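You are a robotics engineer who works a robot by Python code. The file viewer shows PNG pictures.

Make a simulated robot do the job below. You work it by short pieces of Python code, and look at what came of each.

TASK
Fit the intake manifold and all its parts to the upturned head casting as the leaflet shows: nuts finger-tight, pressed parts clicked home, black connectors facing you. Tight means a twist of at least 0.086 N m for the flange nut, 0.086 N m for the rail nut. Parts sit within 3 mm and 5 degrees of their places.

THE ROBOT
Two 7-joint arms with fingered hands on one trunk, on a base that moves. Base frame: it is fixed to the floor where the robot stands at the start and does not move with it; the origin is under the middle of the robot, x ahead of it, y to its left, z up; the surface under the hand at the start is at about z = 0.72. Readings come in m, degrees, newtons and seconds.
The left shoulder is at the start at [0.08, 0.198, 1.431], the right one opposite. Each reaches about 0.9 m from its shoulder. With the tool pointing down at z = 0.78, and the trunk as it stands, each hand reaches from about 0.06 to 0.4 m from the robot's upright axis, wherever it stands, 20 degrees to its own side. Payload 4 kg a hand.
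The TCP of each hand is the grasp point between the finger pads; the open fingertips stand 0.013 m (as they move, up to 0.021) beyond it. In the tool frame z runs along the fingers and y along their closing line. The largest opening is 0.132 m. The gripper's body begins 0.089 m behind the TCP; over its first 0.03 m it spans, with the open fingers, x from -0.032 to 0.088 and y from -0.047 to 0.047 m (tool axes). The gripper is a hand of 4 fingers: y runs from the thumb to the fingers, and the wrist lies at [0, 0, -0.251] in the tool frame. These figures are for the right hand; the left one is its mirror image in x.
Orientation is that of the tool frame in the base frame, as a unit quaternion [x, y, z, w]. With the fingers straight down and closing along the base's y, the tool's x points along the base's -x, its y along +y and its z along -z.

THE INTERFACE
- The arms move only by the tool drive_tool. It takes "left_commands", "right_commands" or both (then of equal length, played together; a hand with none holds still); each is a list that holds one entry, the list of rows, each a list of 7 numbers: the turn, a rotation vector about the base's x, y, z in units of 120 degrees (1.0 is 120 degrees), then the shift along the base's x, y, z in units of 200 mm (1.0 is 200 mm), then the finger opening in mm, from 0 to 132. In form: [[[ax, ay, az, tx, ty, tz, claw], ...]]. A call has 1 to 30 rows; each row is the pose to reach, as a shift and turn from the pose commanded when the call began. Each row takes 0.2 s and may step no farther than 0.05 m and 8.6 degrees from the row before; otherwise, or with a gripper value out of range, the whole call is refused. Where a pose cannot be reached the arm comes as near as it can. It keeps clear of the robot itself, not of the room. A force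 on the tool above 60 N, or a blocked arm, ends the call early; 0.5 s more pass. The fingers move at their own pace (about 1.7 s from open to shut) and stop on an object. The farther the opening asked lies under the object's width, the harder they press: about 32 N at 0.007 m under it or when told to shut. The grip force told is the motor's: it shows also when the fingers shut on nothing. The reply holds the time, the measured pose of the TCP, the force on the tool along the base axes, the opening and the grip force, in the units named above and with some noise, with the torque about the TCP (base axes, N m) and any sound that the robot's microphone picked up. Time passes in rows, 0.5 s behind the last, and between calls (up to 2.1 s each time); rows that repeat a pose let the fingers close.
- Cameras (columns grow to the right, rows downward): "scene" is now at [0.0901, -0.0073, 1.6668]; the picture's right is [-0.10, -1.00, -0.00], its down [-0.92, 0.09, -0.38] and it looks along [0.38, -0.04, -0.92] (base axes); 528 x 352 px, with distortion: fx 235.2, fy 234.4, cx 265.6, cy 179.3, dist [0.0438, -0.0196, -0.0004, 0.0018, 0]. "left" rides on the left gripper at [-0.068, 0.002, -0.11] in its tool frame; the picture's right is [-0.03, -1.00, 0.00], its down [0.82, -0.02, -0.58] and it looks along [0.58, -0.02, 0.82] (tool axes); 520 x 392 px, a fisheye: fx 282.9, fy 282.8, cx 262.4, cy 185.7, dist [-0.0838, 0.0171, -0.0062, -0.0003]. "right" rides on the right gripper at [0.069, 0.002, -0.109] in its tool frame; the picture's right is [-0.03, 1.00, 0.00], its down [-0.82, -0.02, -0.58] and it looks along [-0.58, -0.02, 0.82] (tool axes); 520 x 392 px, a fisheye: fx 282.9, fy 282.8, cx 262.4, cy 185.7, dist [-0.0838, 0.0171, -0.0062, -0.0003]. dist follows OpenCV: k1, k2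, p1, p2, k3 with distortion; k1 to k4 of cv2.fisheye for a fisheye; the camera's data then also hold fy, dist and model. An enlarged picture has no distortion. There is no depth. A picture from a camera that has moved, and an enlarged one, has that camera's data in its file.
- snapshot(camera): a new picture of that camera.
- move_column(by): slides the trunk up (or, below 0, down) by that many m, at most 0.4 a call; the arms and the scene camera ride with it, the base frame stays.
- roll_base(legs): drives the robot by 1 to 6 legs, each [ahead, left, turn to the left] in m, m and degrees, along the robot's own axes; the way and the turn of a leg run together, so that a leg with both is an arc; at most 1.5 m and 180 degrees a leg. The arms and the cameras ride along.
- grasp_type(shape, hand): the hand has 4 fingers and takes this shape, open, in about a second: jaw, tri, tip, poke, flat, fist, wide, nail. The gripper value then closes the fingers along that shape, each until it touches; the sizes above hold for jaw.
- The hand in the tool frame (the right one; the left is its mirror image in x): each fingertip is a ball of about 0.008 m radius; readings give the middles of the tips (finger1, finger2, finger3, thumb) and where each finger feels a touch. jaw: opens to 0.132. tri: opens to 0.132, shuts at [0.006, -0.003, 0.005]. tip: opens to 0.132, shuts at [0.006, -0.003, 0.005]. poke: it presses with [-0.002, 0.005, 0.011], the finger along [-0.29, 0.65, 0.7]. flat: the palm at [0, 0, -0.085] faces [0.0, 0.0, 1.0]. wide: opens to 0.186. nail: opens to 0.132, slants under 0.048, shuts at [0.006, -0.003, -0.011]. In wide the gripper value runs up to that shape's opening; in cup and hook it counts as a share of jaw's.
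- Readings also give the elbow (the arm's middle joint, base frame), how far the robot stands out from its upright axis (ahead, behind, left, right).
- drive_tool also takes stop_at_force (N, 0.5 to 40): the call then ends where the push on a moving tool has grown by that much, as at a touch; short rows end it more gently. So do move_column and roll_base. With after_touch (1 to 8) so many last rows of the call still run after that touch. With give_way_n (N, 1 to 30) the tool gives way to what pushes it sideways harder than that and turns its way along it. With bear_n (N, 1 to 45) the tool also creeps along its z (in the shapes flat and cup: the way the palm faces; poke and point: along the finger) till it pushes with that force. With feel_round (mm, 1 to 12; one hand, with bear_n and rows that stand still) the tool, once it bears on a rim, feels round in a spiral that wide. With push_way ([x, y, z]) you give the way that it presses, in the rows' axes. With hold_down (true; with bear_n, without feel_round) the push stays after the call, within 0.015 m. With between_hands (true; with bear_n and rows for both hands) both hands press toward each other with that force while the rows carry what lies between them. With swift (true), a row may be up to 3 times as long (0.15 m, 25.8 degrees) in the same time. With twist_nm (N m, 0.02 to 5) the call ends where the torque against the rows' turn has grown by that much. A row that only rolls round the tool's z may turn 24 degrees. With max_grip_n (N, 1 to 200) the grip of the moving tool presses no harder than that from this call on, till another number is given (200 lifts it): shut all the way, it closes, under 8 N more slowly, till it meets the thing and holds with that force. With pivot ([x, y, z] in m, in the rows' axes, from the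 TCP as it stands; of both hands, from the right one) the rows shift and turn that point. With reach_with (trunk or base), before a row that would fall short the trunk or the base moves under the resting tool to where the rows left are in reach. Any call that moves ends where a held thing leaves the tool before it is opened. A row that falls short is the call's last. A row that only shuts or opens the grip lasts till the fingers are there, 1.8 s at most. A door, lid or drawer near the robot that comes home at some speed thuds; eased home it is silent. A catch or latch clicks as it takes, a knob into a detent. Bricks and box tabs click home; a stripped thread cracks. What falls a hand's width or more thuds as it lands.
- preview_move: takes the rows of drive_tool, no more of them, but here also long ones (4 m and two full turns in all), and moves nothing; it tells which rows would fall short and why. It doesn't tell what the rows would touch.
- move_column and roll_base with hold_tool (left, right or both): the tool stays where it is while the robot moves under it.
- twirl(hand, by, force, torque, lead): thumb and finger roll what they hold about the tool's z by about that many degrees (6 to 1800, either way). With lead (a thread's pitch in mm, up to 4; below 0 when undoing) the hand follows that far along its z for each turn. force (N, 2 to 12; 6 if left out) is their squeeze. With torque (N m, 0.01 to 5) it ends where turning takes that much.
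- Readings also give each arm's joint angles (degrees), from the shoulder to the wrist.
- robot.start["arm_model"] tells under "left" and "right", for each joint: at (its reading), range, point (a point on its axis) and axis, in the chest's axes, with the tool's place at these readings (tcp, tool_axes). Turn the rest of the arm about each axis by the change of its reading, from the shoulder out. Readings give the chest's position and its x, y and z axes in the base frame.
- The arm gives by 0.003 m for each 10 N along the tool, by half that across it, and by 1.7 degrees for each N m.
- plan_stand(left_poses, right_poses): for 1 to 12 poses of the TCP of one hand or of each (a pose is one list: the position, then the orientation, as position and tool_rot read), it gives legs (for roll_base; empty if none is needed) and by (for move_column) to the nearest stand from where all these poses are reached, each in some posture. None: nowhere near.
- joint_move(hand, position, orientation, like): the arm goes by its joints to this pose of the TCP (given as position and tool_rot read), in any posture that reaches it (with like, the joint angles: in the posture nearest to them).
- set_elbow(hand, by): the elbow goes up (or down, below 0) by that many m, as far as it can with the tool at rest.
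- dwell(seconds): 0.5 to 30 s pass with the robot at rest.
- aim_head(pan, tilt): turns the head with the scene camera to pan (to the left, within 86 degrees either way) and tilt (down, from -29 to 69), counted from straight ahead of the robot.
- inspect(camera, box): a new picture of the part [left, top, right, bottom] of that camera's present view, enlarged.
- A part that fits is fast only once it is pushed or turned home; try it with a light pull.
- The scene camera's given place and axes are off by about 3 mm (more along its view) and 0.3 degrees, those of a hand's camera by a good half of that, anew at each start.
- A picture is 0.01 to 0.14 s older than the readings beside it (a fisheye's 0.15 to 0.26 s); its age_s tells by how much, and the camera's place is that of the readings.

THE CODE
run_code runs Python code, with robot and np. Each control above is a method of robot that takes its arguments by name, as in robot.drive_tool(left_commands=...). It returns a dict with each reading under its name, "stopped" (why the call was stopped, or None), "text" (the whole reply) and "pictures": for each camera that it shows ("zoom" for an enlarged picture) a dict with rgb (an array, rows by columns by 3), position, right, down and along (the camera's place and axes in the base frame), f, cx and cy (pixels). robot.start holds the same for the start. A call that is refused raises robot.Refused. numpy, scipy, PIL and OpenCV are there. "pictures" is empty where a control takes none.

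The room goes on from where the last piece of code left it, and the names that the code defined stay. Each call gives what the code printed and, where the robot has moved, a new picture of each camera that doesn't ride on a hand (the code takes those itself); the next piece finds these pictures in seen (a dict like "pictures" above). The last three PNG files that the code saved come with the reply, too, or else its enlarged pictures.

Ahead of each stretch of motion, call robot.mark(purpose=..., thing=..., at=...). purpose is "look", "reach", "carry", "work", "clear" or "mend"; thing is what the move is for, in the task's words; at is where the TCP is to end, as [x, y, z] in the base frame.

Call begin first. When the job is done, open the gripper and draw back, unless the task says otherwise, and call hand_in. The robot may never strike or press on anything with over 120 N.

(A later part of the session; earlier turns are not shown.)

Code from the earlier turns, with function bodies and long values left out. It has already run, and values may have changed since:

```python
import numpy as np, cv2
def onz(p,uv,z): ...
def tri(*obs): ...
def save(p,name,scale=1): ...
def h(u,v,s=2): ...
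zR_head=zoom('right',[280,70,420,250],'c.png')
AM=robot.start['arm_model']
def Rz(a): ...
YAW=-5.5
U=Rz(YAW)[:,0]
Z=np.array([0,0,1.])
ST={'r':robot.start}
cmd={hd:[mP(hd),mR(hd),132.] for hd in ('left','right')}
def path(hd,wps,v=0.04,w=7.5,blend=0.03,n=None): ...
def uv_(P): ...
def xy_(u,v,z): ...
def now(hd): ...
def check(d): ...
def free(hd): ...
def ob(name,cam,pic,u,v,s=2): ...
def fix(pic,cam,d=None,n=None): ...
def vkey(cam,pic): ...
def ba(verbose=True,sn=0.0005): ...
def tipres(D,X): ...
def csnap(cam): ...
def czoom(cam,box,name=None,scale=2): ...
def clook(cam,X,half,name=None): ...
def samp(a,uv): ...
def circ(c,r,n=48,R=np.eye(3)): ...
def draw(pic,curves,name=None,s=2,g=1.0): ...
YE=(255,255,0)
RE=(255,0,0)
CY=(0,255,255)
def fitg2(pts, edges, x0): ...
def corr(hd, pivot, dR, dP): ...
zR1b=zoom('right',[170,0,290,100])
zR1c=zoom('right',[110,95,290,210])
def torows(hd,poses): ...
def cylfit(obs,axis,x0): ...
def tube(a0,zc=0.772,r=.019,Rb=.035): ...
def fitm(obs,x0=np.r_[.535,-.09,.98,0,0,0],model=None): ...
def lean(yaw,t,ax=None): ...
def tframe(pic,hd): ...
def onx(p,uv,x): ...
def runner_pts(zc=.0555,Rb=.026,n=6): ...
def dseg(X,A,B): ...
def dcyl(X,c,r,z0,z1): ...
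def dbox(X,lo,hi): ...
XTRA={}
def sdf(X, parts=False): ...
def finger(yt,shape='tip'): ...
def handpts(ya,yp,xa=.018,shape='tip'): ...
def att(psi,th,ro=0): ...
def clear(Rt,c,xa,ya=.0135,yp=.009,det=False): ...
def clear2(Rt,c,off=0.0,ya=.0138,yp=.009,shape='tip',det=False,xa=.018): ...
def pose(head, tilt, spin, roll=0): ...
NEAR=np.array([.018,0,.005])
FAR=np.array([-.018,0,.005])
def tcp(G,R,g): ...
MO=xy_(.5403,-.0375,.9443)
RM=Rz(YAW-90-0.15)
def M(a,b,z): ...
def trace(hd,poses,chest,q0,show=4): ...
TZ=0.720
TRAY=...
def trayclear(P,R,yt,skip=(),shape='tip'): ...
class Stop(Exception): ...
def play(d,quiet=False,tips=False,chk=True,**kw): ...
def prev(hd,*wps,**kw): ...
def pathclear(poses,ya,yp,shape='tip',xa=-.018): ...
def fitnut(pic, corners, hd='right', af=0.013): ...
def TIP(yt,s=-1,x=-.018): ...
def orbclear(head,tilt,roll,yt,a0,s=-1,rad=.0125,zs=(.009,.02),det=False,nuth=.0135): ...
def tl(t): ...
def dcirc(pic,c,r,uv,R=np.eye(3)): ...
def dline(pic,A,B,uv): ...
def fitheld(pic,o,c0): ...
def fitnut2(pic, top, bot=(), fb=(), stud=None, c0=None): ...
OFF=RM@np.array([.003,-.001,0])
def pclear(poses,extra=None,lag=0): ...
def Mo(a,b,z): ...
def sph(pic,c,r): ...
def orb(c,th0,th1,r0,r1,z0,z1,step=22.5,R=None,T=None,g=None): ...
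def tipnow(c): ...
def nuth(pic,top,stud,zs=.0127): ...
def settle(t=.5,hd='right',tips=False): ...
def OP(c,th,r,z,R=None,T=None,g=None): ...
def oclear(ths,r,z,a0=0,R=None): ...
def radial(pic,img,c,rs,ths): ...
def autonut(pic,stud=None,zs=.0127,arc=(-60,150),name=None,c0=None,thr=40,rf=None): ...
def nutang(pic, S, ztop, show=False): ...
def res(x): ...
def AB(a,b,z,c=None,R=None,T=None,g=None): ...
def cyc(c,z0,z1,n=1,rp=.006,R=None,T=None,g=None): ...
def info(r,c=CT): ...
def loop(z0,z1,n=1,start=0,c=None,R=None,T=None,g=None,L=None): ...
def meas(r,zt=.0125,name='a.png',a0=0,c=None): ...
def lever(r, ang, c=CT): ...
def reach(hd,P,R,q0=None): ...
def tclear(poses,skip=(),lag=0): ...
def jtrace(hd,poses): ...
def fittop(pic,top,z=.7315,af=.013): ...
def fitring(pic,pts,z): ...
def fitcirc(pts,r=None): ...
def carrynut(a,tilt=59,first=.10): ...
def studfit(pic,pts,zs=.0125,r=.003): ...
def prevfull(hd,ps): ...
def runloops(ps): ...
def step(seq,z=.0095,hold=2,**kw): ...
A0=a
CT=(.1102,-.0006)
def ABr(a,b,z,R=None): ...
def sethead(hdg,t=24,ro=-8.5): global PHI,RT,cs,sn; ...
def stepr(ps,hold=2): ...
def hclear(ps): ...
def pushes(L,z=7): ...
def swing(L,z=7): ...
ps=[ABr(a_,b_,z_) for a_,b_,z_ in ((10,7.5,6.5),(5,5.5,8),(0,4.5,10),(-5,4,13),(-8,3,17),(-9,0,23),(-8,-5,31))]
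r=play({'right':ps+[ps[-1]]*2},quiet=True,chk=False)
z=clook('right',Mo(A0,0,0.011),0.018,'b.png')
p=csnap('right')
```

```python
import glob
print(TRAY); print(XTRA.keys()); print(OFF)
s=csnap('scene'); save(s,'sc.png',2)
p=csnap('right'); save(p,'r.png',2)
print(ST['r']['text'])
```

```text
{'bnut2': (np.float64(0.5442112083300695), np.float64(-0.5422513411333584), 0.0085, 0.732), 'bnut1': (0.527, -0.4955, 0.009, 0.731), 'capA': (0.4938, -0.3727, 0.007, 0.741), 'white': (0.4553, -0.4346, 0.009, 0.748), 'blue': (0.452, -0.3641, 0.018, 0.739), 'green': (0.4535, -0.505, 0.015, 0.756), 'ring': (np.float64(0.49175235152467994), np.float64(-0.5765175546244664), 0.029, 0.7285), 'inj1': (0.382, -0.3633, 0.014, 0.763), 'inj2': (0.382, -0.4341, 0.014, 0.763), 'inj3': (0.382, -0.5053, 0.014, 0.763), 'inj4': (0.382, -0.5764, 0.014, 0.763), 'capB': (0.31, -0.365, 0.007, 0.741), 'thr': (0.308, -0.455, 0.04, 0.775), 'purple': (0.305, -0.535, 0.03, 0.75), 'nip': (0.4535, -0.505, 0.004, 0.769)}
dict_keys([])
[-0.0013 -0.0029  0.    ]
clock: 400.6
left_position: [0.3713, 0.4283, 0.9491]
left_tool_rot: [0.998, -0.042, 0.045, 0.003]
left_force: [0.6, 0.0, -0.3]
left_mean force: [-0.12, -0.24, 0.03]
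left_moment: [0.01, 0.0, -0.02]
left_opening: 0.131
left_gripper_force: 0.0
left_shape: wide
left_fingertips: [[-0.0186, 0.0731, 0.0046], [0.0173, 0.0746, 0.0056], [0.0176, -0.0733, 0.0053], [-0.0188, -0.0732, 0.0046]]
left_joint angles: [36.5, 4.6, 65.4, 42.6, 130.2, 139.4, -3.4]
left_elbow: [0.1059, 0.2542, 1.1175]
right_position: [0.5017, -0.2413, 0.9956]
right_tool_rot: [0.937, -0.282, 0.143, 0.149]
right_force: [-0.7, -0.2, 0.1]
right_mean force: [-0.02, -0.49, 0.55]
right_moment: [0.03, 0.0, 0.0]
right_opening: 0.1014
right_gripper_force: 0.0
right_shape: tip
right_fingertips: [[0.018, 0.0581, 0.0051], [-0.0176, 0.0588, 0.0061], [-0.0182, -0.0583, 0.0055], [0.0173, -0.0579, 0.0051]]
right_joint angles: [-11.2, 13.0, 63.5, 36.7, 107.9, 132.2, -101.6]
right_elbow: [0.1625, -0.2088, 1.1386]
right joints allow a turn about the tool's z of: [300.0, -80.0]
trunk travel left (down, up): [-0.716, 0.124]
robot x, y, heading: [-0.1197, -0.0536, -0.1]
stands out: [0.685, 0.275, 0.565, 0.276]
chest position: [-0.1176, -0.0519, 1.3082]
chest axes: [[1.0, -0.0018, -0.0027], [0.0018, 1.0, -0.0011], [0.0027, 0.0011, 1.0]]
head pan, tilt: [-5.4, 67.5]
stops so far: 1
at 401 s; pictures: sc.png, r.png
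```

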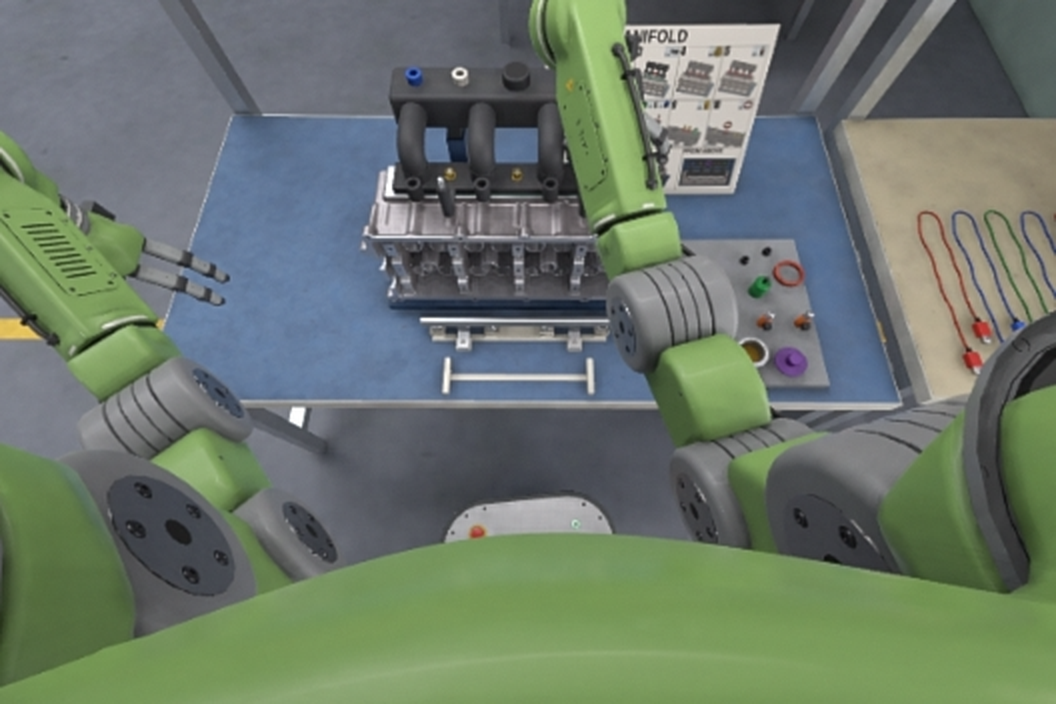

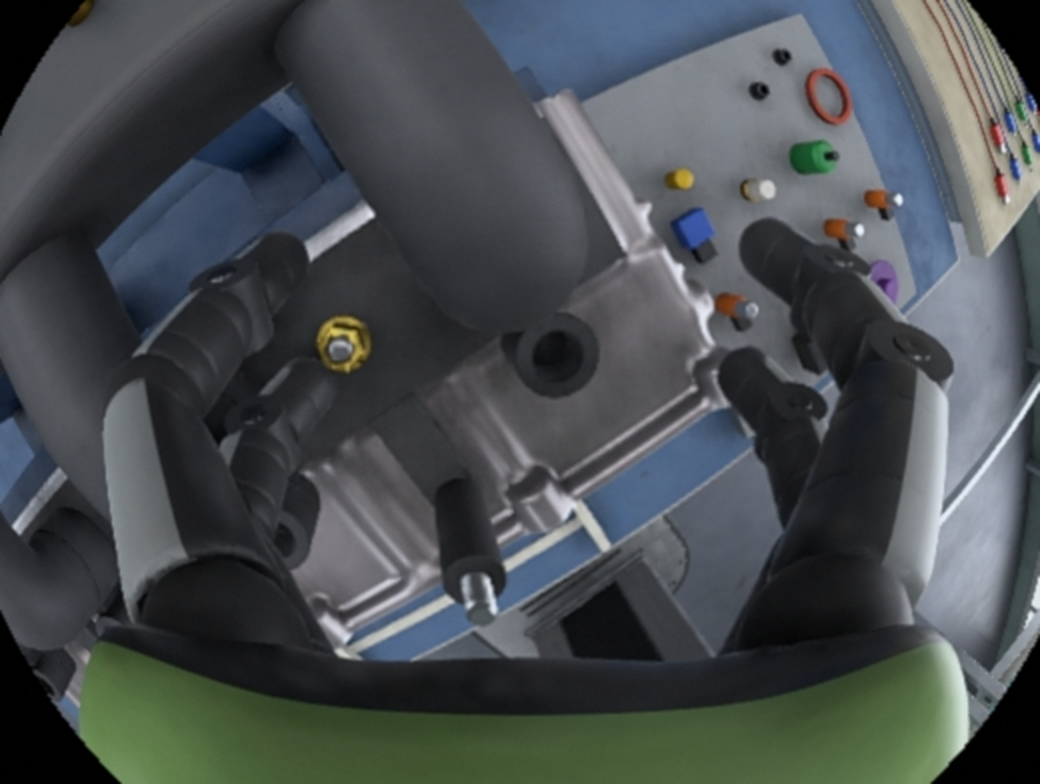

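```python
print(sorted(glob.glob('*.png')))
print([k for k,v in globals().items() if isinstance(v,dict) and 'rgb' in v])
zi=clook('right',xy_(.382,-.3633,.742),.035,'zi.png')
zs=clook('right',Mo(.1604,-.036,.0226),.03,'zs.png')
zl=czoom('scene',[300,0,400,100],'zl.png')
```

```text
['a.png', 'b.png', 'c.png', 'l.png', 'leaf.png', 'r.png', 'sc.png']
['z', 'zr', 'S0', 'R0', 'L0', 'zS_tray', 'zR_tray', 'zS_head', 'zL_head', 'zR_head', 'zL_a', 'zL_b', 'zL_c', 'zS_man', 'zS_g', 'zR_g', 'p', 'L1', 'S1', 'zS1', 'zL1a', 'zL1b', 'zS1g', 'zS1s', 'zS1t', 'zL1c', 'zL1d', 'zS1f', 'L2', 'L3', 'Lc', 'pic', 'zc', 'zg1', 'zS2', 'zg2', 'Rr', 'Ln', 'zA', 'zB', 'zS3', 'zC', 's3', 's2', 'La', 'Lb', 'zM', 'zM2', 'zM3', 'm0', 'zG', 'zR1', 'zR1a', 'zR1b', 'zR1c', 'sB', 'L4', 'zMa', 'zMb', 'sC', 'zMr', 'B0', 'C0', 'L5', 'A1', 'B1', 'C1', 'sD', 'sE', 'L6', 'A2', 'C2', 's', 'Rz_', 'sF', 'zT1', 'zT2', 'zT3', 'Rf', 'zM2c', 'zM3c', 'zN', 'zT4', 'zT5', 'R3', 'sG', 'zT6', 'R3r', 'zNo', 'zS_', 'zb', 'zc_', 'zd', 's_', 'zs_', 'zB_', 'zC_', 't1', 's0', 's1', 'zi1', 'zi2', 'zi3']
at 401 s; pictures: zi.png, zs.png, zl.png
```

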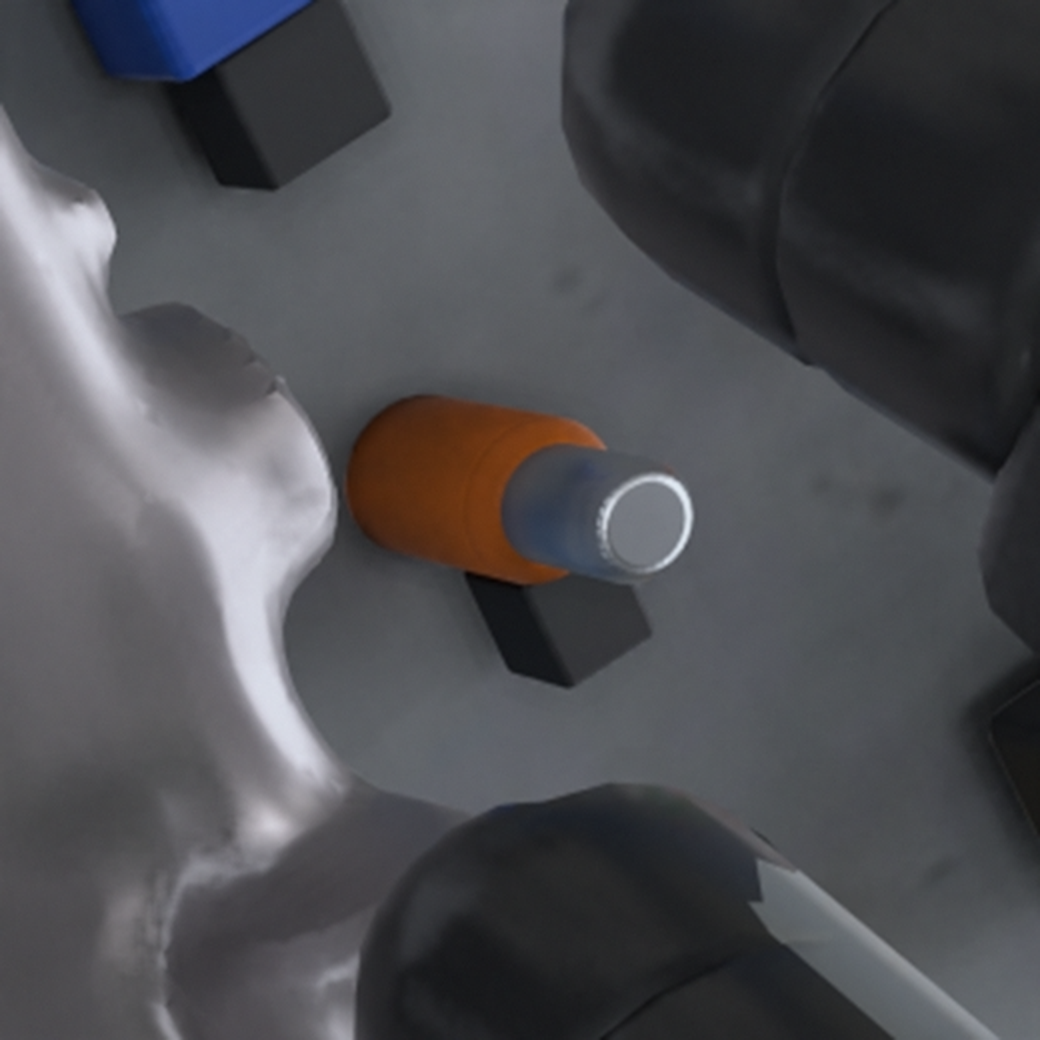

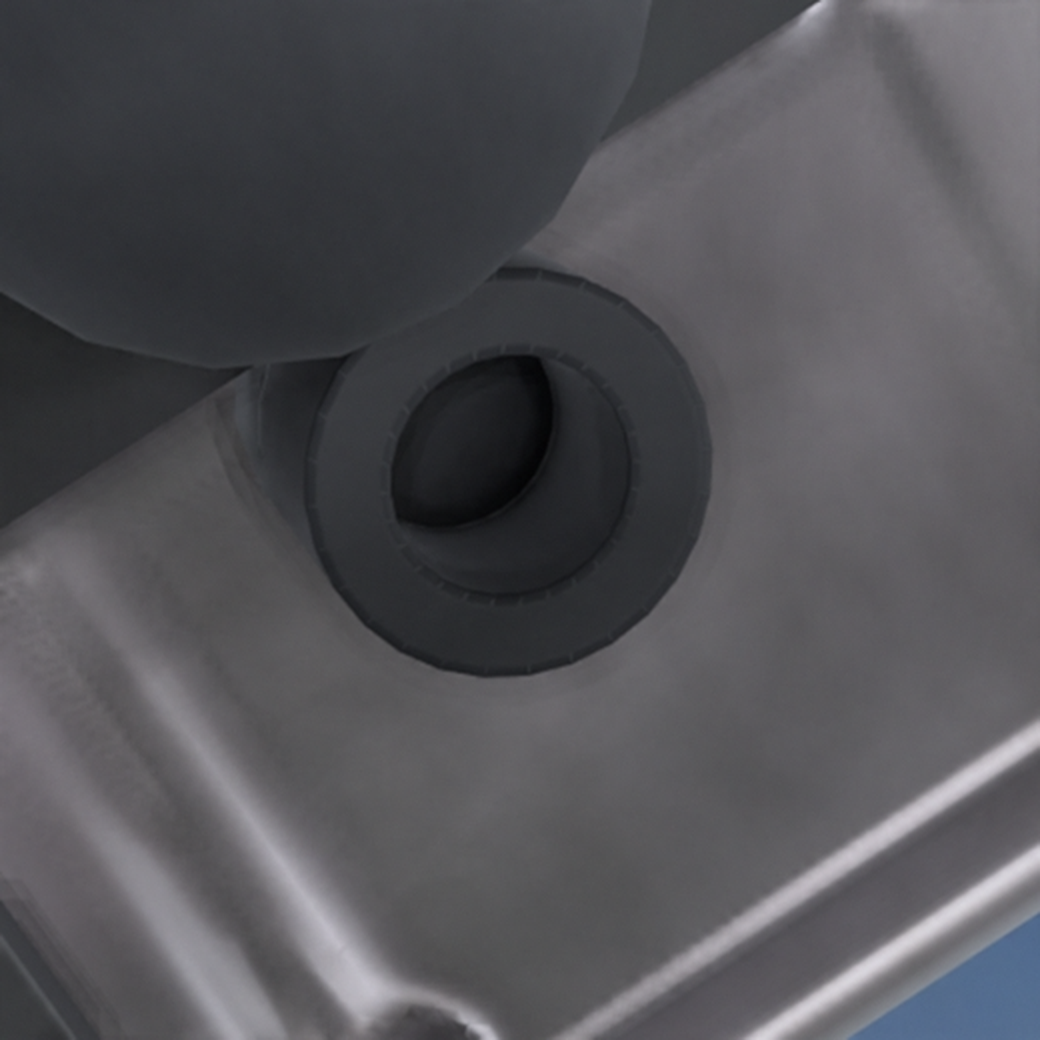

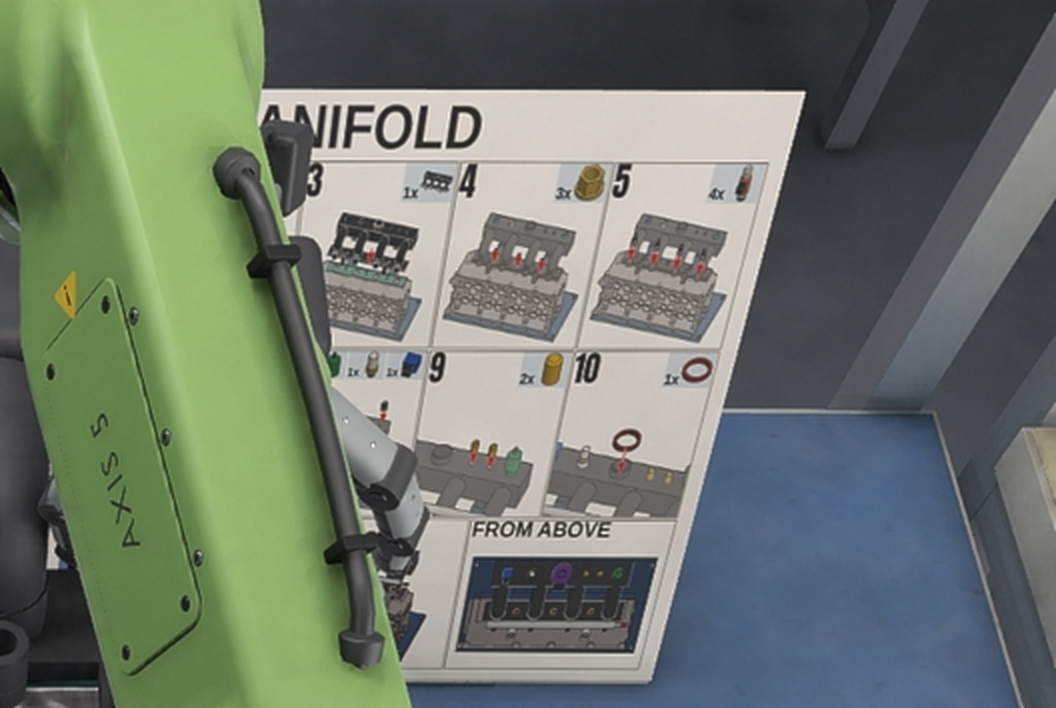

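View /workdir/runs/start0/leaf.png

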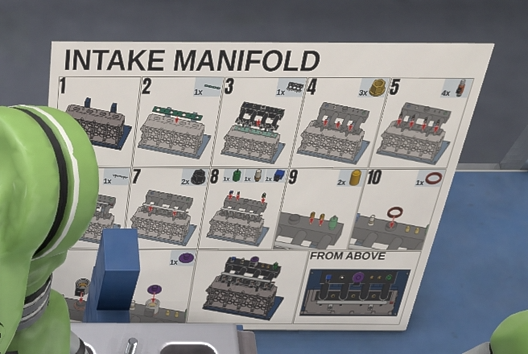

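```python
zl2=czoom('scene',[362,20,380,32],'zl.png')
pts=[(510,267),(600,290),(680,360),(712,465),(690,555),(610,645),(500,677),(400,648),(320,565),(305,490),(335,380)]
c,r_,e=fitring(zs,pts,Mo(0,0,.0226)[2]); print(c,r_,e, (xy_(*c)-MO)@RM)
pts=[(520,355),(595,385),(631,465),(605,550),(510,595),(430,570),(391,490),(420,400)]
c,r_,e=fitring(zs,pts,Mo(0,0,.0226)[2]); print(c,r_,e, (xy_(*c)-MO)@RM)
print(MO,RM,TZ)
# injector
for z in (.758,.762,.766):
    print(z,fitring(zi,[(655,473),(690,500),(690,540),(640,574),(602,550),(600,510),(625,482)],z))
print('base',fitring(zi,[(425,395),(380,410),(352,450),(348,490),(365,530),(400,555)],TZ))
```

```text
[ 0.503  -0.2003  0.9669] 0.012430432305163391 3.333078364075974e-05 [ 0.1629 -0.0369  0.0226]
[ 0.5031 -0.2005  0.9669] 0.007384935888446989 2.064450930604894e-05 [ 0.1631 -0.0368  0.0226]
[ 0.5342 -0.0891  0.9443] [[-0.0985  0.9951  0.    ]
 [-0.9951 -0.0985 -0.    ]
 [-0.      0.      1.    ]] 0.72
0.758 (array([ 0.3802, -0.368 ,  0.758 ]), np.float64(0.005384503474493702), np.float64(1.6915611514033146e-05))
0.762 (array([ 0.3821, -0.366 ,  0.762 ]), np.float64(0.005325348373366142), np.float64(1.7063487307378798e-05))
0.766 (array([ 0.384, -0.364,  0.766]), np.float64(0.0052661844352381235), np.float64(1.719980090855635e-05))
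base (array([ 0.3831, -0.3659,  0.72  ]), np.float64(0.008911739563044821), np.float64(4.799226449579523e-05))
at 401 s; pictures: zl.png
```

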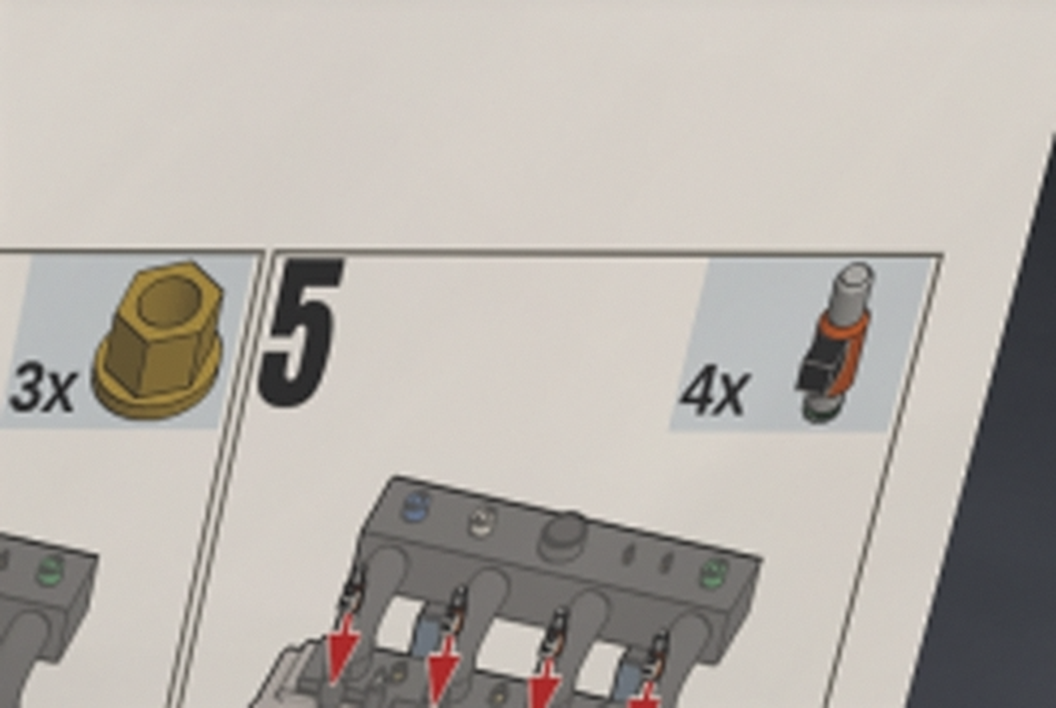

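```python
print(AM['right']['range'])
INJ=[(.383,-.3655),(.383,-.436),(.383,-.507),(.383,-.578)]
SA=[-.1604,-.0535,.0535,.1604]
q0=np.array(ST['r']['right_joint angles'])
for spin,g in ((180,NEAR),(0,FAR)):
  for head in (0,-15):
    for tilt in (5,12):
        R=pose(head,tilt,spin); print('spin',spin,'head',head,'tilt',tilt)
        qs=q0.copy(); 
        if spin==0: qs[6]+=180
        for i in (0,3):
            P=tcp(xy_(*INJ[i],.741),R,g); print('  inj',i,*reach('right',P,R,qs),tclear([(P,R,34)],skip=('inj%d'%(i+1),)))
        P=tcp(xy_(*INJ[1],.741),R,g); print('  inj 1 clear',trayclear(P,R,.025,('inj2',)))
        for a in (SA[0],SA[3]):
            P=tcp(Mo(a,-.036,.043),R,g); print('  seat',a,*reach('right',P,R,qs),pclear([(P,R,26)]),reach('right',P+Z*.06,R,qs)[1])
```

```text
[[-107.0, 107.0], [-66.0, 124.0], [-26.0, 95.0], [2.0, 147.0], [-164.0, 164.0], [-164.0, 164.0], [-172.0, 172.0]]
spin 180 head 0 tilt 5
  inj 0 [  23.  -19.   54.   54.  150.  102. -140.] 0.0 (5.1, 0, 'inj2')
  inj 3 [  48.   12.   40.   32.  155.   95. -161.] 0.0 (3.1, 0, 'purple')
  inj 1 clear {'thr': np.float64(-8.4), 'inj3': np.float64(5.8), 'inj1': np.float64(9.0), 'tray': np.float64(9.9)}
  seat -0.1604 [-32.  50.  29.  24. 134. 123. -96.] 0.0 (3.5, (0, 'post', 5)) 0.0
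  seat 0.1604 [  -1.    6.   76.   33.  126.  140. -138.] 0.0 (3.7, (0, 'post', 17)) 0.0
spin 180 head 0 tilt 12
  inj 0 [  25.  -24.   53.   61.  156.   94. -138.] 0.0 (3.3, 0, 'thr')
  inj 3 [  50.    6.   41.   38.  162.   91. -163.] 0.0 (0.3, 0, 'purple')
  inj 1 clear {'thr': np.float64(-8.8), 'tray': np.float64(5.5), 'inj3': np.float64(5.9), 'inj1': np.float64(9.2)}
  seat -0.1604 [-34.  40.  39.  27. 132. 119. -93.] 0.0 (2.7, (0, 'post', 4)) 0.0
  seat 0.1604 [  -1.   -2.   75.   45.  129.  134. -134.] 0.0 (2.9, (0, 'post', 16)) 0.0
spin 180 head -15 tilt 5
  inj 0 [  21.  -19.   53.   56.  148.  103. -123.] 0.0 (9.2, 0, 'inj2')
  inj 3 [  47.   10.   40.   34.  154.   95. -145.] 0.0 (9.9, 0, 'tray')
  inj 1 clear {'thr': np.float64(-19.2), 'inj3': np.float64(9.8), 'tray': np.float64(9.9), 'inj1': np.float64(11.0)}
  seat -0.1604 [-33.  54.  24.  24. 133. 123. -80.] 0.0 (9.6, (0, 'runner', 36)) 0.0
  seat 0.1604 [  -2.    7.   73.   35.  123.  142. -124.] 0.0 (-4.4, (0, 'post', 17)) 0.0
spin 180 head -15 tilt 12
  inj 0 [  22.  -25.   52.   63.  152.   93. -119.] 0.0 (5.5, 0, 'tray')
  inj 3 [  48.    5.   34.   49.  158.   93. -146.] 0.0 (5.5, 0, 'tray')
  inj 1 clear {'thr': np.float64(-22.4), 'tray': np.float64(5.5), 'inj1': np.float64(9.4), 'inj3': np.float64(11.7)}
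  seat -0.1604 [-35.  46.  32.  27. 128. 121. -78.] 0.0 (9.6, (0, 'runner', 36)) 0.0
  seat 0.1604 [  -3.   -0.   73.   46.  124.  136. -119.] 0.0 (-6.4, (0, 'post', 17)) 0.0
spin 0 head 0 tilt 5
  inj 0 [ 23. -19.  54.  54. 150. 102.  40.] 0.0 (5.1, 0, 'inj2')
  inj 3 [ 48.  12.  40.  32. 155.  95.  19.] 0.0 (3.1, 0, 'purple')
  inj 1 clear {'thr': np.float64(-8.4), 'inj3': np.float64(5.8), 'inj1': np.float64(9.0), 'tray': np.float64(9.9)}
  seat -0.1604 [-32.  51.  29.  24. 134. 123.  84.] 0.0 (3.5, (0, 'post', 41)) 0.0
  seat 0.1604 [ -1.   6.  76.  33. 126. 140.  42.] 0.0 (3.7, (0, 'post', 29)) 0.0
spin 0 head 0 tilt 12
  inj 0 [ 25. -24.  53.  61. 156.  94.  42.] 0.0 (3.3, 0, 'thr')
  inj 3 [ 50.   6.  41.  38. 162.  91.  17.] 0.0 (0.3, 0, 'purple')
  inj 1 clear {'thr': np.float64(-8.8), 'tray': np.float64(5.5), 'inj3': np.float64(5.9), 'inj1': np.float64(9.2)}
  seat -0.1604 [-34.  40.  39.  28. 132. 120.  87.] 0.0 (2.7, (0, 'post', 40)) 0.0
  seat 0.1604 [ -1.  -2.  73.  47. 128. 135.  45.] 0.0 (2.9, (0, 'post', 28)) 0.0
spin 0 head -15 tilt 5
  inj 0 [ 21. -19.  53.  56. 148. 103.  57.] 0.0 (9.2, 0, 'inj2')
  inj 3 [ 47.  10.  40.  34. 154.  95.  35.] 0.0 (9.9, 0, 'tray')
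  inj 1 clear {'thr': np.float64(-19.2), 'inj3': np.float64(9.8), 'tray': np.float64(9.9), 'inj1': np.float64(11.0)}
  seat -0.1604 [-33.  54.  24.  24. 133. 123. 100.] 0.0 (9.6, (0, 'runner', 0)) 0.0
  seat 0.1604 [ -2.   7.  73.  35. 123. 142.  56.] 0.0 (-4.4, (0, 'post', 29)) 0.0
spin 0 head -15 tilt 12
  inj 0 [ 22. -25.  52.  62. 152.  93.  61.] 0.0 (5.5, 0, 'tray')
  inj 3 [ 48.   2.  43.  41. 160.  89.  35.] 0.0 (5.5, 0, 'tray')
  inj 1 clear {'thr': np.float64(-22.4), 'tray': np.float64(5.5), 'inj1': np.float64(9.4), 'inj3': np.float64(11.7)}
  seat -0.1604 [-35.  46.  32.  27. 128. 121. 102.] 0.0 (9.6, (0, 'runner', 0)) 0.0
  seat 0.1604 [ -3.  -0.  73.  46. 124. 136.  61.] 0.0 (-6.4, (0, 'post', 29)) 0.0
at 401 s; pictures: none, as the robot has not moved
```

```python
save(zR1b,'a.png',2); save(zR1c,'b.png',2)
zt=clook('scene',xy_(.33,-.48,.74),.11,'c.png')
print(zR1b['position'],uv_(np.array(zR1b['position'])),zR1b['f'],zR1c['f'])
```

```text
[ 0.2812 -0.3891  1.0442] [ 0.3172 -0.3604  1.0442] 943.7 691.0
at 401 s; pictures: a.png, b.png, c.png
```

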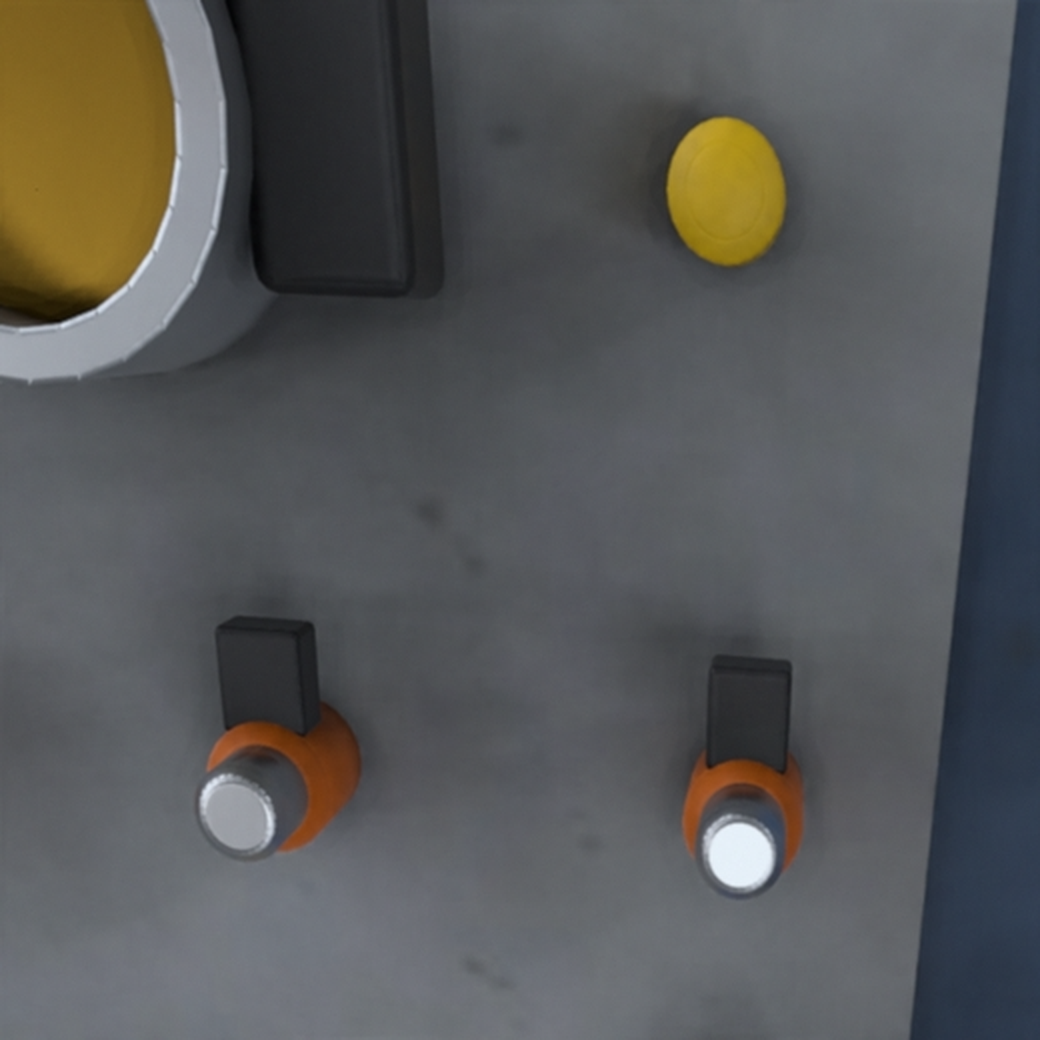

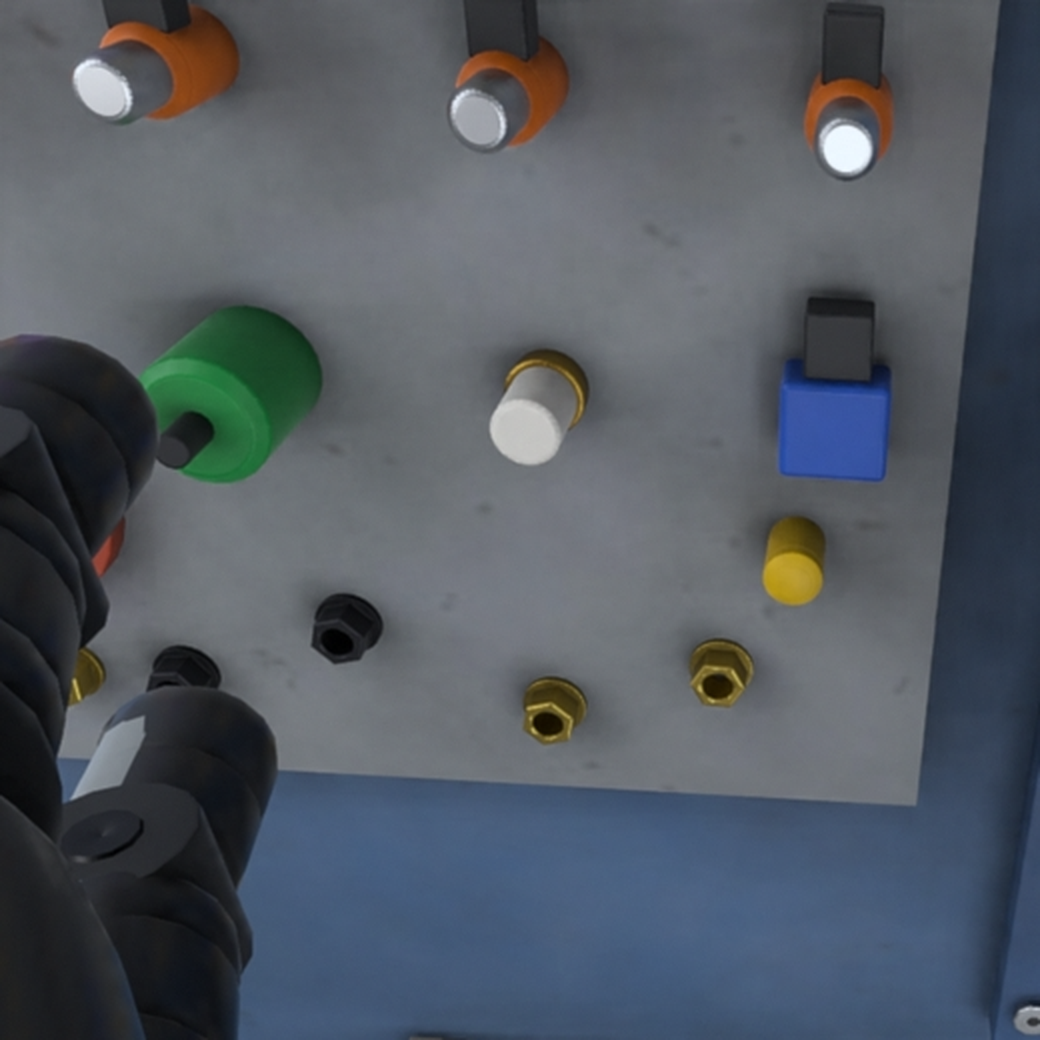

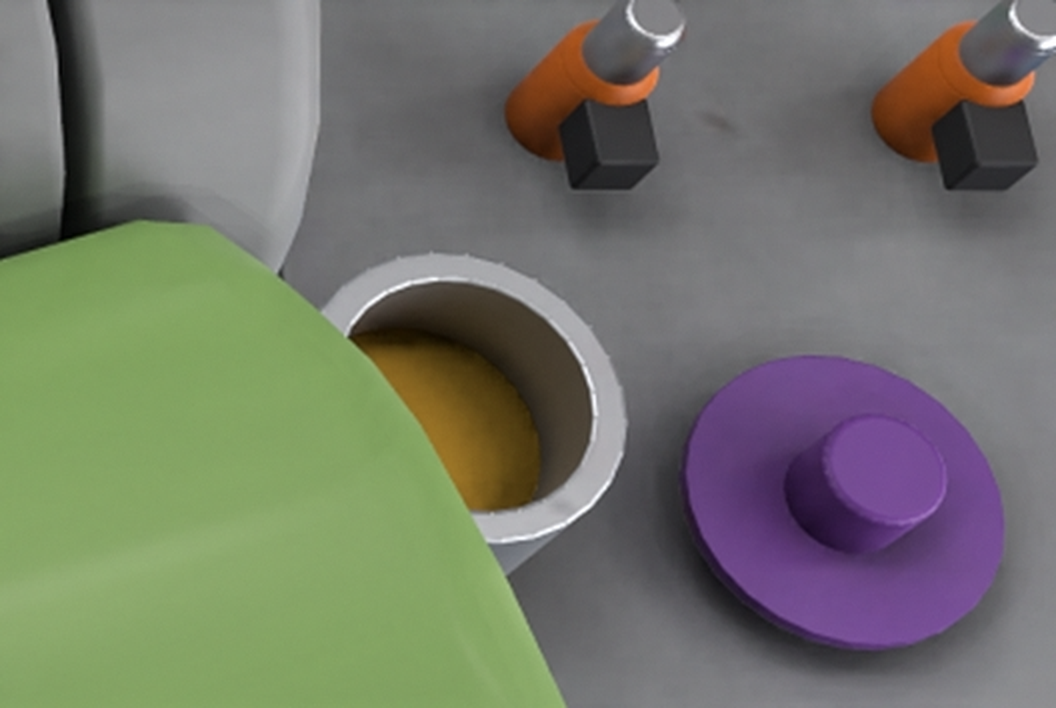

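```python
b=fix(zR1b,'right'); c_=fix(zR1c,'right')
for z in (.76,.765,.77,.775,.78):
    print(z,'scene',*fitring(zt,[(330,305),(380,265),(440,253),(530,275),(595,335),(627,425),(605,490),(545,533),(495,542)],z)[:2],'| hand',*fitring(b,[(203,0),(225,105),(217,230),(165,327),(80,377),(0,378)],z)[:2])
print('thr base',[uv_(onz(b,h(*q),TZ)) for q in [(275,298),(225,350),(160,372)]])
for z in (.745,.755,.765): print('box',z,[uv_(onz(b,h(*q),z))[:2] for q in [(262,290),(410,293),(390,0)]])
for z in (.728,.733,.738): print('purple',z,*fitring(zt,[(810,355),(730,380),(687,450),(710,545),(780,610),(870,640),(960,610),(1004,530),(970,440),(900,378)],z)[:2])
for z in (.745,.75,.755): print('knob',z,*fitring(zt,[(875,415),(830,445),(830,485),(885,525),(935,505),(946,470),(920,428)],z)[:2])
print('inj1 top',tri((zi,h(647,521)),(b,h(740,853))),uv_(tri((zi,h(647,521)),(b,h(740,853)))[0]))
X,e=tri((zt,h(655,15)),(c_,h(103,88))); print('inj3 top',uv_(X),e)
for nm,qa,qb in (('conn top +v',(572,687),(790,672)),('conn top -v',(652,633),(710,668)),('conn bottom +v',(510,670),(790,658))):
    X,e=tri((zi,h(*qa)),(b,h(*qb))); print(nm,uv_(X),e)
print('inj2 top',uv_(onz(b,h(237,812),.763)),uv_(onz(c_,h(479,118),.763)),'inj3',uv_(onz(c_,h(103,88),.763)),'inj1',uv_(onz(b,h(740,853),.763)))
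print([uv_(onz(zt,h(*q),.763)) for q in [(655,15),(1037,15)]])
```

```text
0.76 scene [ 0.3089 -0.4593  0.76  ] 0.02799146311765717 | hand [ 0.3055 -0.4585  0.76  ] 0.028665008823910845
0.765 scene [ 0.3068 -0.4567  0.765 ] 0.0278136392864191 | hand [ 0.3058 -0.4568  0.765 ] 0.028162563744750173
0.77 scene [ 0.3047 -0.4542  0.77  ] 0.027635820967419372 | hand [ 0.306  -0.4551  0.77  ] 0.02766011100829531
0.775 scene [ 0.3026 -0.4516  0.775 ] 0.02745800352347946 | hand [ 0.3063 -0.4534  0.775 ] 0.02715765069832327
0.78 scene [ 0.3005 -0.4491  0.78  ] 0.027280186937214835 | hand [ 0.3065 -0.4516  0.78  ] 0.026655182887312782
thr base [array([ 0.3239, -0.4351,  0.72  ]), array([ 0.3305, -0.4428,  0.72  ]), array([ 0.3338, -0.4523,  0.72  ])]
box 0.745 [array([ 0.3228, -0.431 ]), array([ 0.3218, -0.4119]), array([ 0.293 , -0.4127])]
box 0.755 [array([ 0.3227, -0.4286]), array([ 0.3217, -0.4101]), array([ 0.2938, -0.411 ])]
box 0.765 [array([ 0.3226, -0.4263]), array([ 0.3217, -0.4084]), array([ 0.2947, -0.4093])]
purple 0.728 [ 0.3023 -0.5413  0.728 ] 0.028311089976854577
purple 0.733 [ 0.3003 -0.5383  0.733 ] 0.028137895623807897
purple 0.738 [ 0.2983 -0.5354  0.738 ] 0.027964686004389585
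knob 0.745 [ 0.3004 -0.5402  0.745 ] 0.010893203794122508
knob 0.75 [ 0.2984 -0.5372  0.75  ] 0.010825330794033075
knob 0.755 [ 0.2964 -0.5342  0.755 ] 0.010757465811430552
inj1 top (array([ 0.3465, -0.4006,  0.7637]), [0.09, 0.09]) [ 0.3833 -0.3655  0.7637]
inj3 top [ 0.3818 -0.504   0.7665] [0.25, 0.25]
conn top +v [ 0.3626 -0.3599  0.7445] [0.08, 0.08]
conn top -v [ 0.3627 -0.371   0.744 ] [0.48, 0.48]
conn bottom +v [ 0.3624 -0.36    0.7324] [0.11, 0.11]
inj2 top [ 0.3829 -0.436   0.763 ] [ 0.3831 -0.4359  0.763 ] inj3 [ 0.3826 -0.5061  0.763 ] inj1 [ 0.3835 -0.3656  0.763 ]
[array([ 0.3836, -0.5057,  0.763 ]), array([ 0.3836, -0.5762,  0.763 ])]
at 401 s; pictures: none, as the robot has not moved
```

```python
INJ=[(.3833,-.3655),(.383,-.436),(.3828,-.5061),(.383,-.5766)]
TRAY['thr']=(.306,-.456,.028,.768); TRAY['thrbox']=(.306,-.418,.018,.76); TRAY['purple']=(.303,-.541,.028,.729); TRAY['knob']=(.303,-.541,.011,.745)
for i,(u,v) in enumerate(INJ):
    TRAY['inj%d'%(i+1)]=(u,v,.009,.764); TRAY['con%d'%(i+1)]=(u-.015,v,.007,.745)
HEAD=[-8,8,-8,8]; ZG=.7405
for i in range(4):
    for tilt in (0,4):
        R=pose(HEAD[i],tilt,0); P=tcp(xy_(*INJ[i],ZG),R,FAR); qs=q0+np.r_[0,0,0,0,0,0,160]
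        Ps=tcp(Mo(SA[i],-.036,.0426),R,FAR)
        print(i,tilt,trayclear(P,R,.024,('inj%d'%(i+1),'con%d'%(i+1))),reach('right',P,R,qs),'seat',pclear([(Ps,R,28)]),reach('right',Ps,R,qs),reach('right',Ps+Z*.07,R,qs)[1])
free('right')
R=pose(HEAD[0],4,0); P0,R0_,_=cmd['right']
Pa=tcp(xy_(*INJ[0],.790),R,FAR)
wps=[(P0+Z*.075-U*.012,pose(-32,16,180,-8),100),(xy_(.42,-.35,1.03),pose(-80,3,180),60),(xy_(.37,-.37,.90),pose(15,3,0),36),(Pa,R,32)]
ps=path('right',wps,v=.035,w=8,blend=.03)
print(len(ps),pclear(ps,lag=2),[pclear(ps[i:i+1])[0] for i in range(8)],tclear(ps,lag=2))
print(np.round(jtrace('right',ps))[::3]); print(prevfull('right',ps))
```

```text
0 0 {'tray': np.float64(12.5), 'inj2': np.float64(13.0), 'thrbox': np.float64(14.1), 'con2': np.float64(22.1)} (array([ 22., -13.,  52.,  51., 145., 109.,  47.]), np.float64(0.0)) seat (9.3, (0, 'post', 41)) (array([-31.,  61.,  16.,  22., 137., 124.,  91.]), np.float64(0.0)) 0.0
0 4 {'tray': np.float64(10.0), 'thrbox': np.float64(11.9), 'inj2': np.float64(13.6), 'con2': np.float64(22.0)} (array([ 22., -19.,  56.,  51., 149., 102.,  50.]), np.float64(0.0)) seat (9.6, (0, 'post', 40)) (array([-32.,  54.,  24.,  25., 134., 124.,  92.]), np.float64(0.0)) 0.0
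1 0 {'thr': np.float64(9.5), 'thrbox': np.float64(11.3), 'tray': np.float64(12.5), 'inj3': np.float64(12.7)} (array([ 32.,  -7.,  50.,  44., 146., 106.,  22.]), np.float64(0.0)) seat (10.0, (0, 'post', 29)) (array([-22.,  34.,  48.,  27., 127., 139.,  56.]), np.float64(0.0)) 0.0
1 4 {'thr': np.float64(9.6), 'tray': np.float64(10.0), 'thrbox': np.float64(10.5), 'inj3': np.float64(12.1)} (array([ 33., -10.,  51.,  48., 150., 103.,  22.]), np.float64(0.0)) seat (10.2, (0, 'post', 28)) (array([-23.,  28.,  52.,  31., 127., 136.,  58.]), np.float64(0.0)) 0.0
2 0 {'thr': np.float64(9.8), 'purple': np.float64(11.6), 'tray': np.float64(12.5), 'inj2': np.float64(12.6)} (array([ 39.,   2.,  45.,  38., 148., 104.,  32.]), np.float64(0.0)) seat (9.7, (0, 'post', 41)) (array([-12.,  20.,  61.,  30., 121., 146.,  57.]), np.float64(0.0)) 0.0
2 4 {'thr': np.float64(8.0), 'tray': np.float64(10.0), 'purple': np.float64(10.3), 'inj2': np.float64(12.0)} (array([ 40.,  -2.,  46.,  42., 151., 100.,  32.]), np.float64(0.0)) seat (10.0, (0, 'post', 40)) (array([-13.,  16.,  63.,  36., 122., 143.,  59.]), np.float64(0.0)) 0.0
3 0 {'purple': np.float64(12.0), 'tray': np.float64(12.5), 'inj3': np.float64(13.0), 'knob': np.float64(22.0)} (array([ 46.,  18.,  36.,  28., 150.,  98.,  11.]), np.float64(0.0)) seat (9.6, (0, 'post', 29)) (array([ -0.,  12.,  73.,  26., 123., 145.,  30.]), np.float64(0.0)) 0.0
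3 4 {'tray': np.float64(10.0), 'purple': np.float64(10.7), 'inj3': np.float64(13.6), 'knob': np.float64(20.4)} (array([ 48.,  14.,  38.,  31., 154.,  96.,  10.]), np.float64(0.0)) seat (9.8, (0, 'post', 28)) (array([  0.,   7.,  74.,  33., 125., 142.,  32.]), np.float64(0.0)) 0.0
24 (14.3, (0, 'runner', 15)) [14.3, 30.8, 38.5, 31.7, 38.0, 49.4, 70.3, 93.9] (22.0, 23, 'inj1')
[[ -10.   14.   66.   35.  107.  136. -104.    0.]
 [  -4.   12.   81.   26.  103.  150. -108.    0.]
 [   7.    2.   88.   30.  103.  158. -101.    0.]
 [  17.   -6.   88.   36.  105.  162.  -89.    0.]
 [  19.   -9.   79.   49.  106.  163.  -67.    0.]
 [  21.  -10.   67.   62.  107.  163.  -45.    0.]
 [  23.   -8.   51.   77.  109.  162.  -22.    0.]
 [  23.   -5.   29.   87.  128.  139.   20.    0.]]
every row is in reach
right fingertips at the last pose, as now bent (base frame): [[0.326, -0.336, 0.788], [0.361, -0.344, 0.789], [0.334, -0.457, 0.791], [0.299, -0.448, 0.788]]
at 401 s; pictures: scene
```

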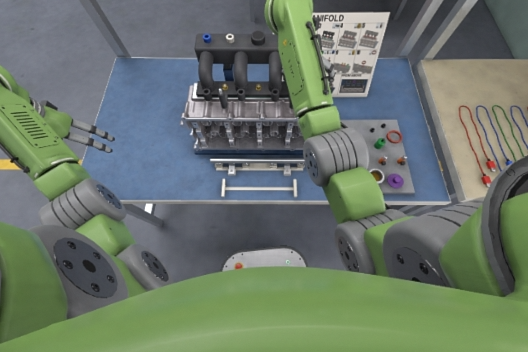

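```python
R=pose(HEAD[0],3,0); Pa=tcp(xy_(*INJ[0],.785),R,FAR)
wps=[(P0+Z*.075-U*.012,pose(-32,18,180,-8),100),(xy_(.43,-.35,1.02),pose(0,14,100),60),(xy_(.375,-.37,.90),pose(0,9,20),36),(Pa,R,32)]
ps=path('right',wps,v=.035,w=8,blend=.03)
print(len(ps),pclear(ps,lag=2),tclear(ps,lag=2)); print(np.round(jtrace('right',ps))[::3])
robot.mark(purpose='reach',thing='first injector',at=tcp(xy_(*INJ[0],ZG),R,FAR).tolist())
r=play({'right':ps+[ps[-1]]*2},tips=True)
def injc(c,z0,head=0):
    # outline of an injector whose body starts at z0
    c=np.array([c[0],c[1],z0]); Rr=Rz(YAW+head)
    bx=lambda z:c+np.array([(-.007,.0055,z),(-.0207,.0055,z),(-.0207,-.0055,z),(-.007,-.0055,z)])@Rr.T
    return [(circ(c,.009),YE),(circ(c+Z*.0265,.009),YE),(circ(c+Z*.0432,.005),CY),(bx(.024),RE),(bx(.012),RE)]
z1=clook('right',xy_(*INJ[0],.745),.04)
Pm,Rm=now('right'); tips_=[Pm+Rm@np.array(t) for t in r['right_fingertips']]
draw(z1,injc(xy_(*INJ[0],0),.7205)+[(sph(z1,t,.008),CY) for t in tips_],'a.png')
save(csnap('right'),'r.png',2); print(r['right_joint angles'])
```

```text
24 (14.4, (0, 'runner', 15)) (17.8, 23, 'inj1')
[[ -11.   13.   66.   35.  107.  135. -104.    0.]
 [  -4.    9.   75.   40.  100.  153. -111.    0.]
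 [   8.   -3.   75.   56.  107.  157. -101.    0.]
 [  20.   -8.   67.   71.  114.  159.  -88.    0.]
 [  21.   -8.   56.   81.  112.  160.  -66.    0.]
 [  22.   -6.   44.   89.  112.  160.  -43.    0.]
 [  24.   -4.   33.   95.  117.  155.  -16.    0.]
 [  22.   -1.   18.   94.  129.  137.   21.    0.]]
R t406.1 [ 0.3277 -0.4008  0.7889] uv [ 0.3646 -0.3675] yaw -13.4 tilt [ 2.8 -0.8] F [0.6, -0.2, -0.6] M [0.02, 0.02, 0.0] op 0.034 gf 0.0
   tips [[0.0178, 0.0234, 0.0047], [-0.0179, 0.0235, 0.0047], [-0.0186, -0.024, 0.0051], [0.018, -0.0239, 0.0046]]
   | right_mean force: [0.43, 0.04, -0.04] | stops so far: 1
[21.8, -6.0, 29.0, 82.2, 134.5, 128.1, 35.8]
at 406 s; pictures: scene, a.png, r.png
```

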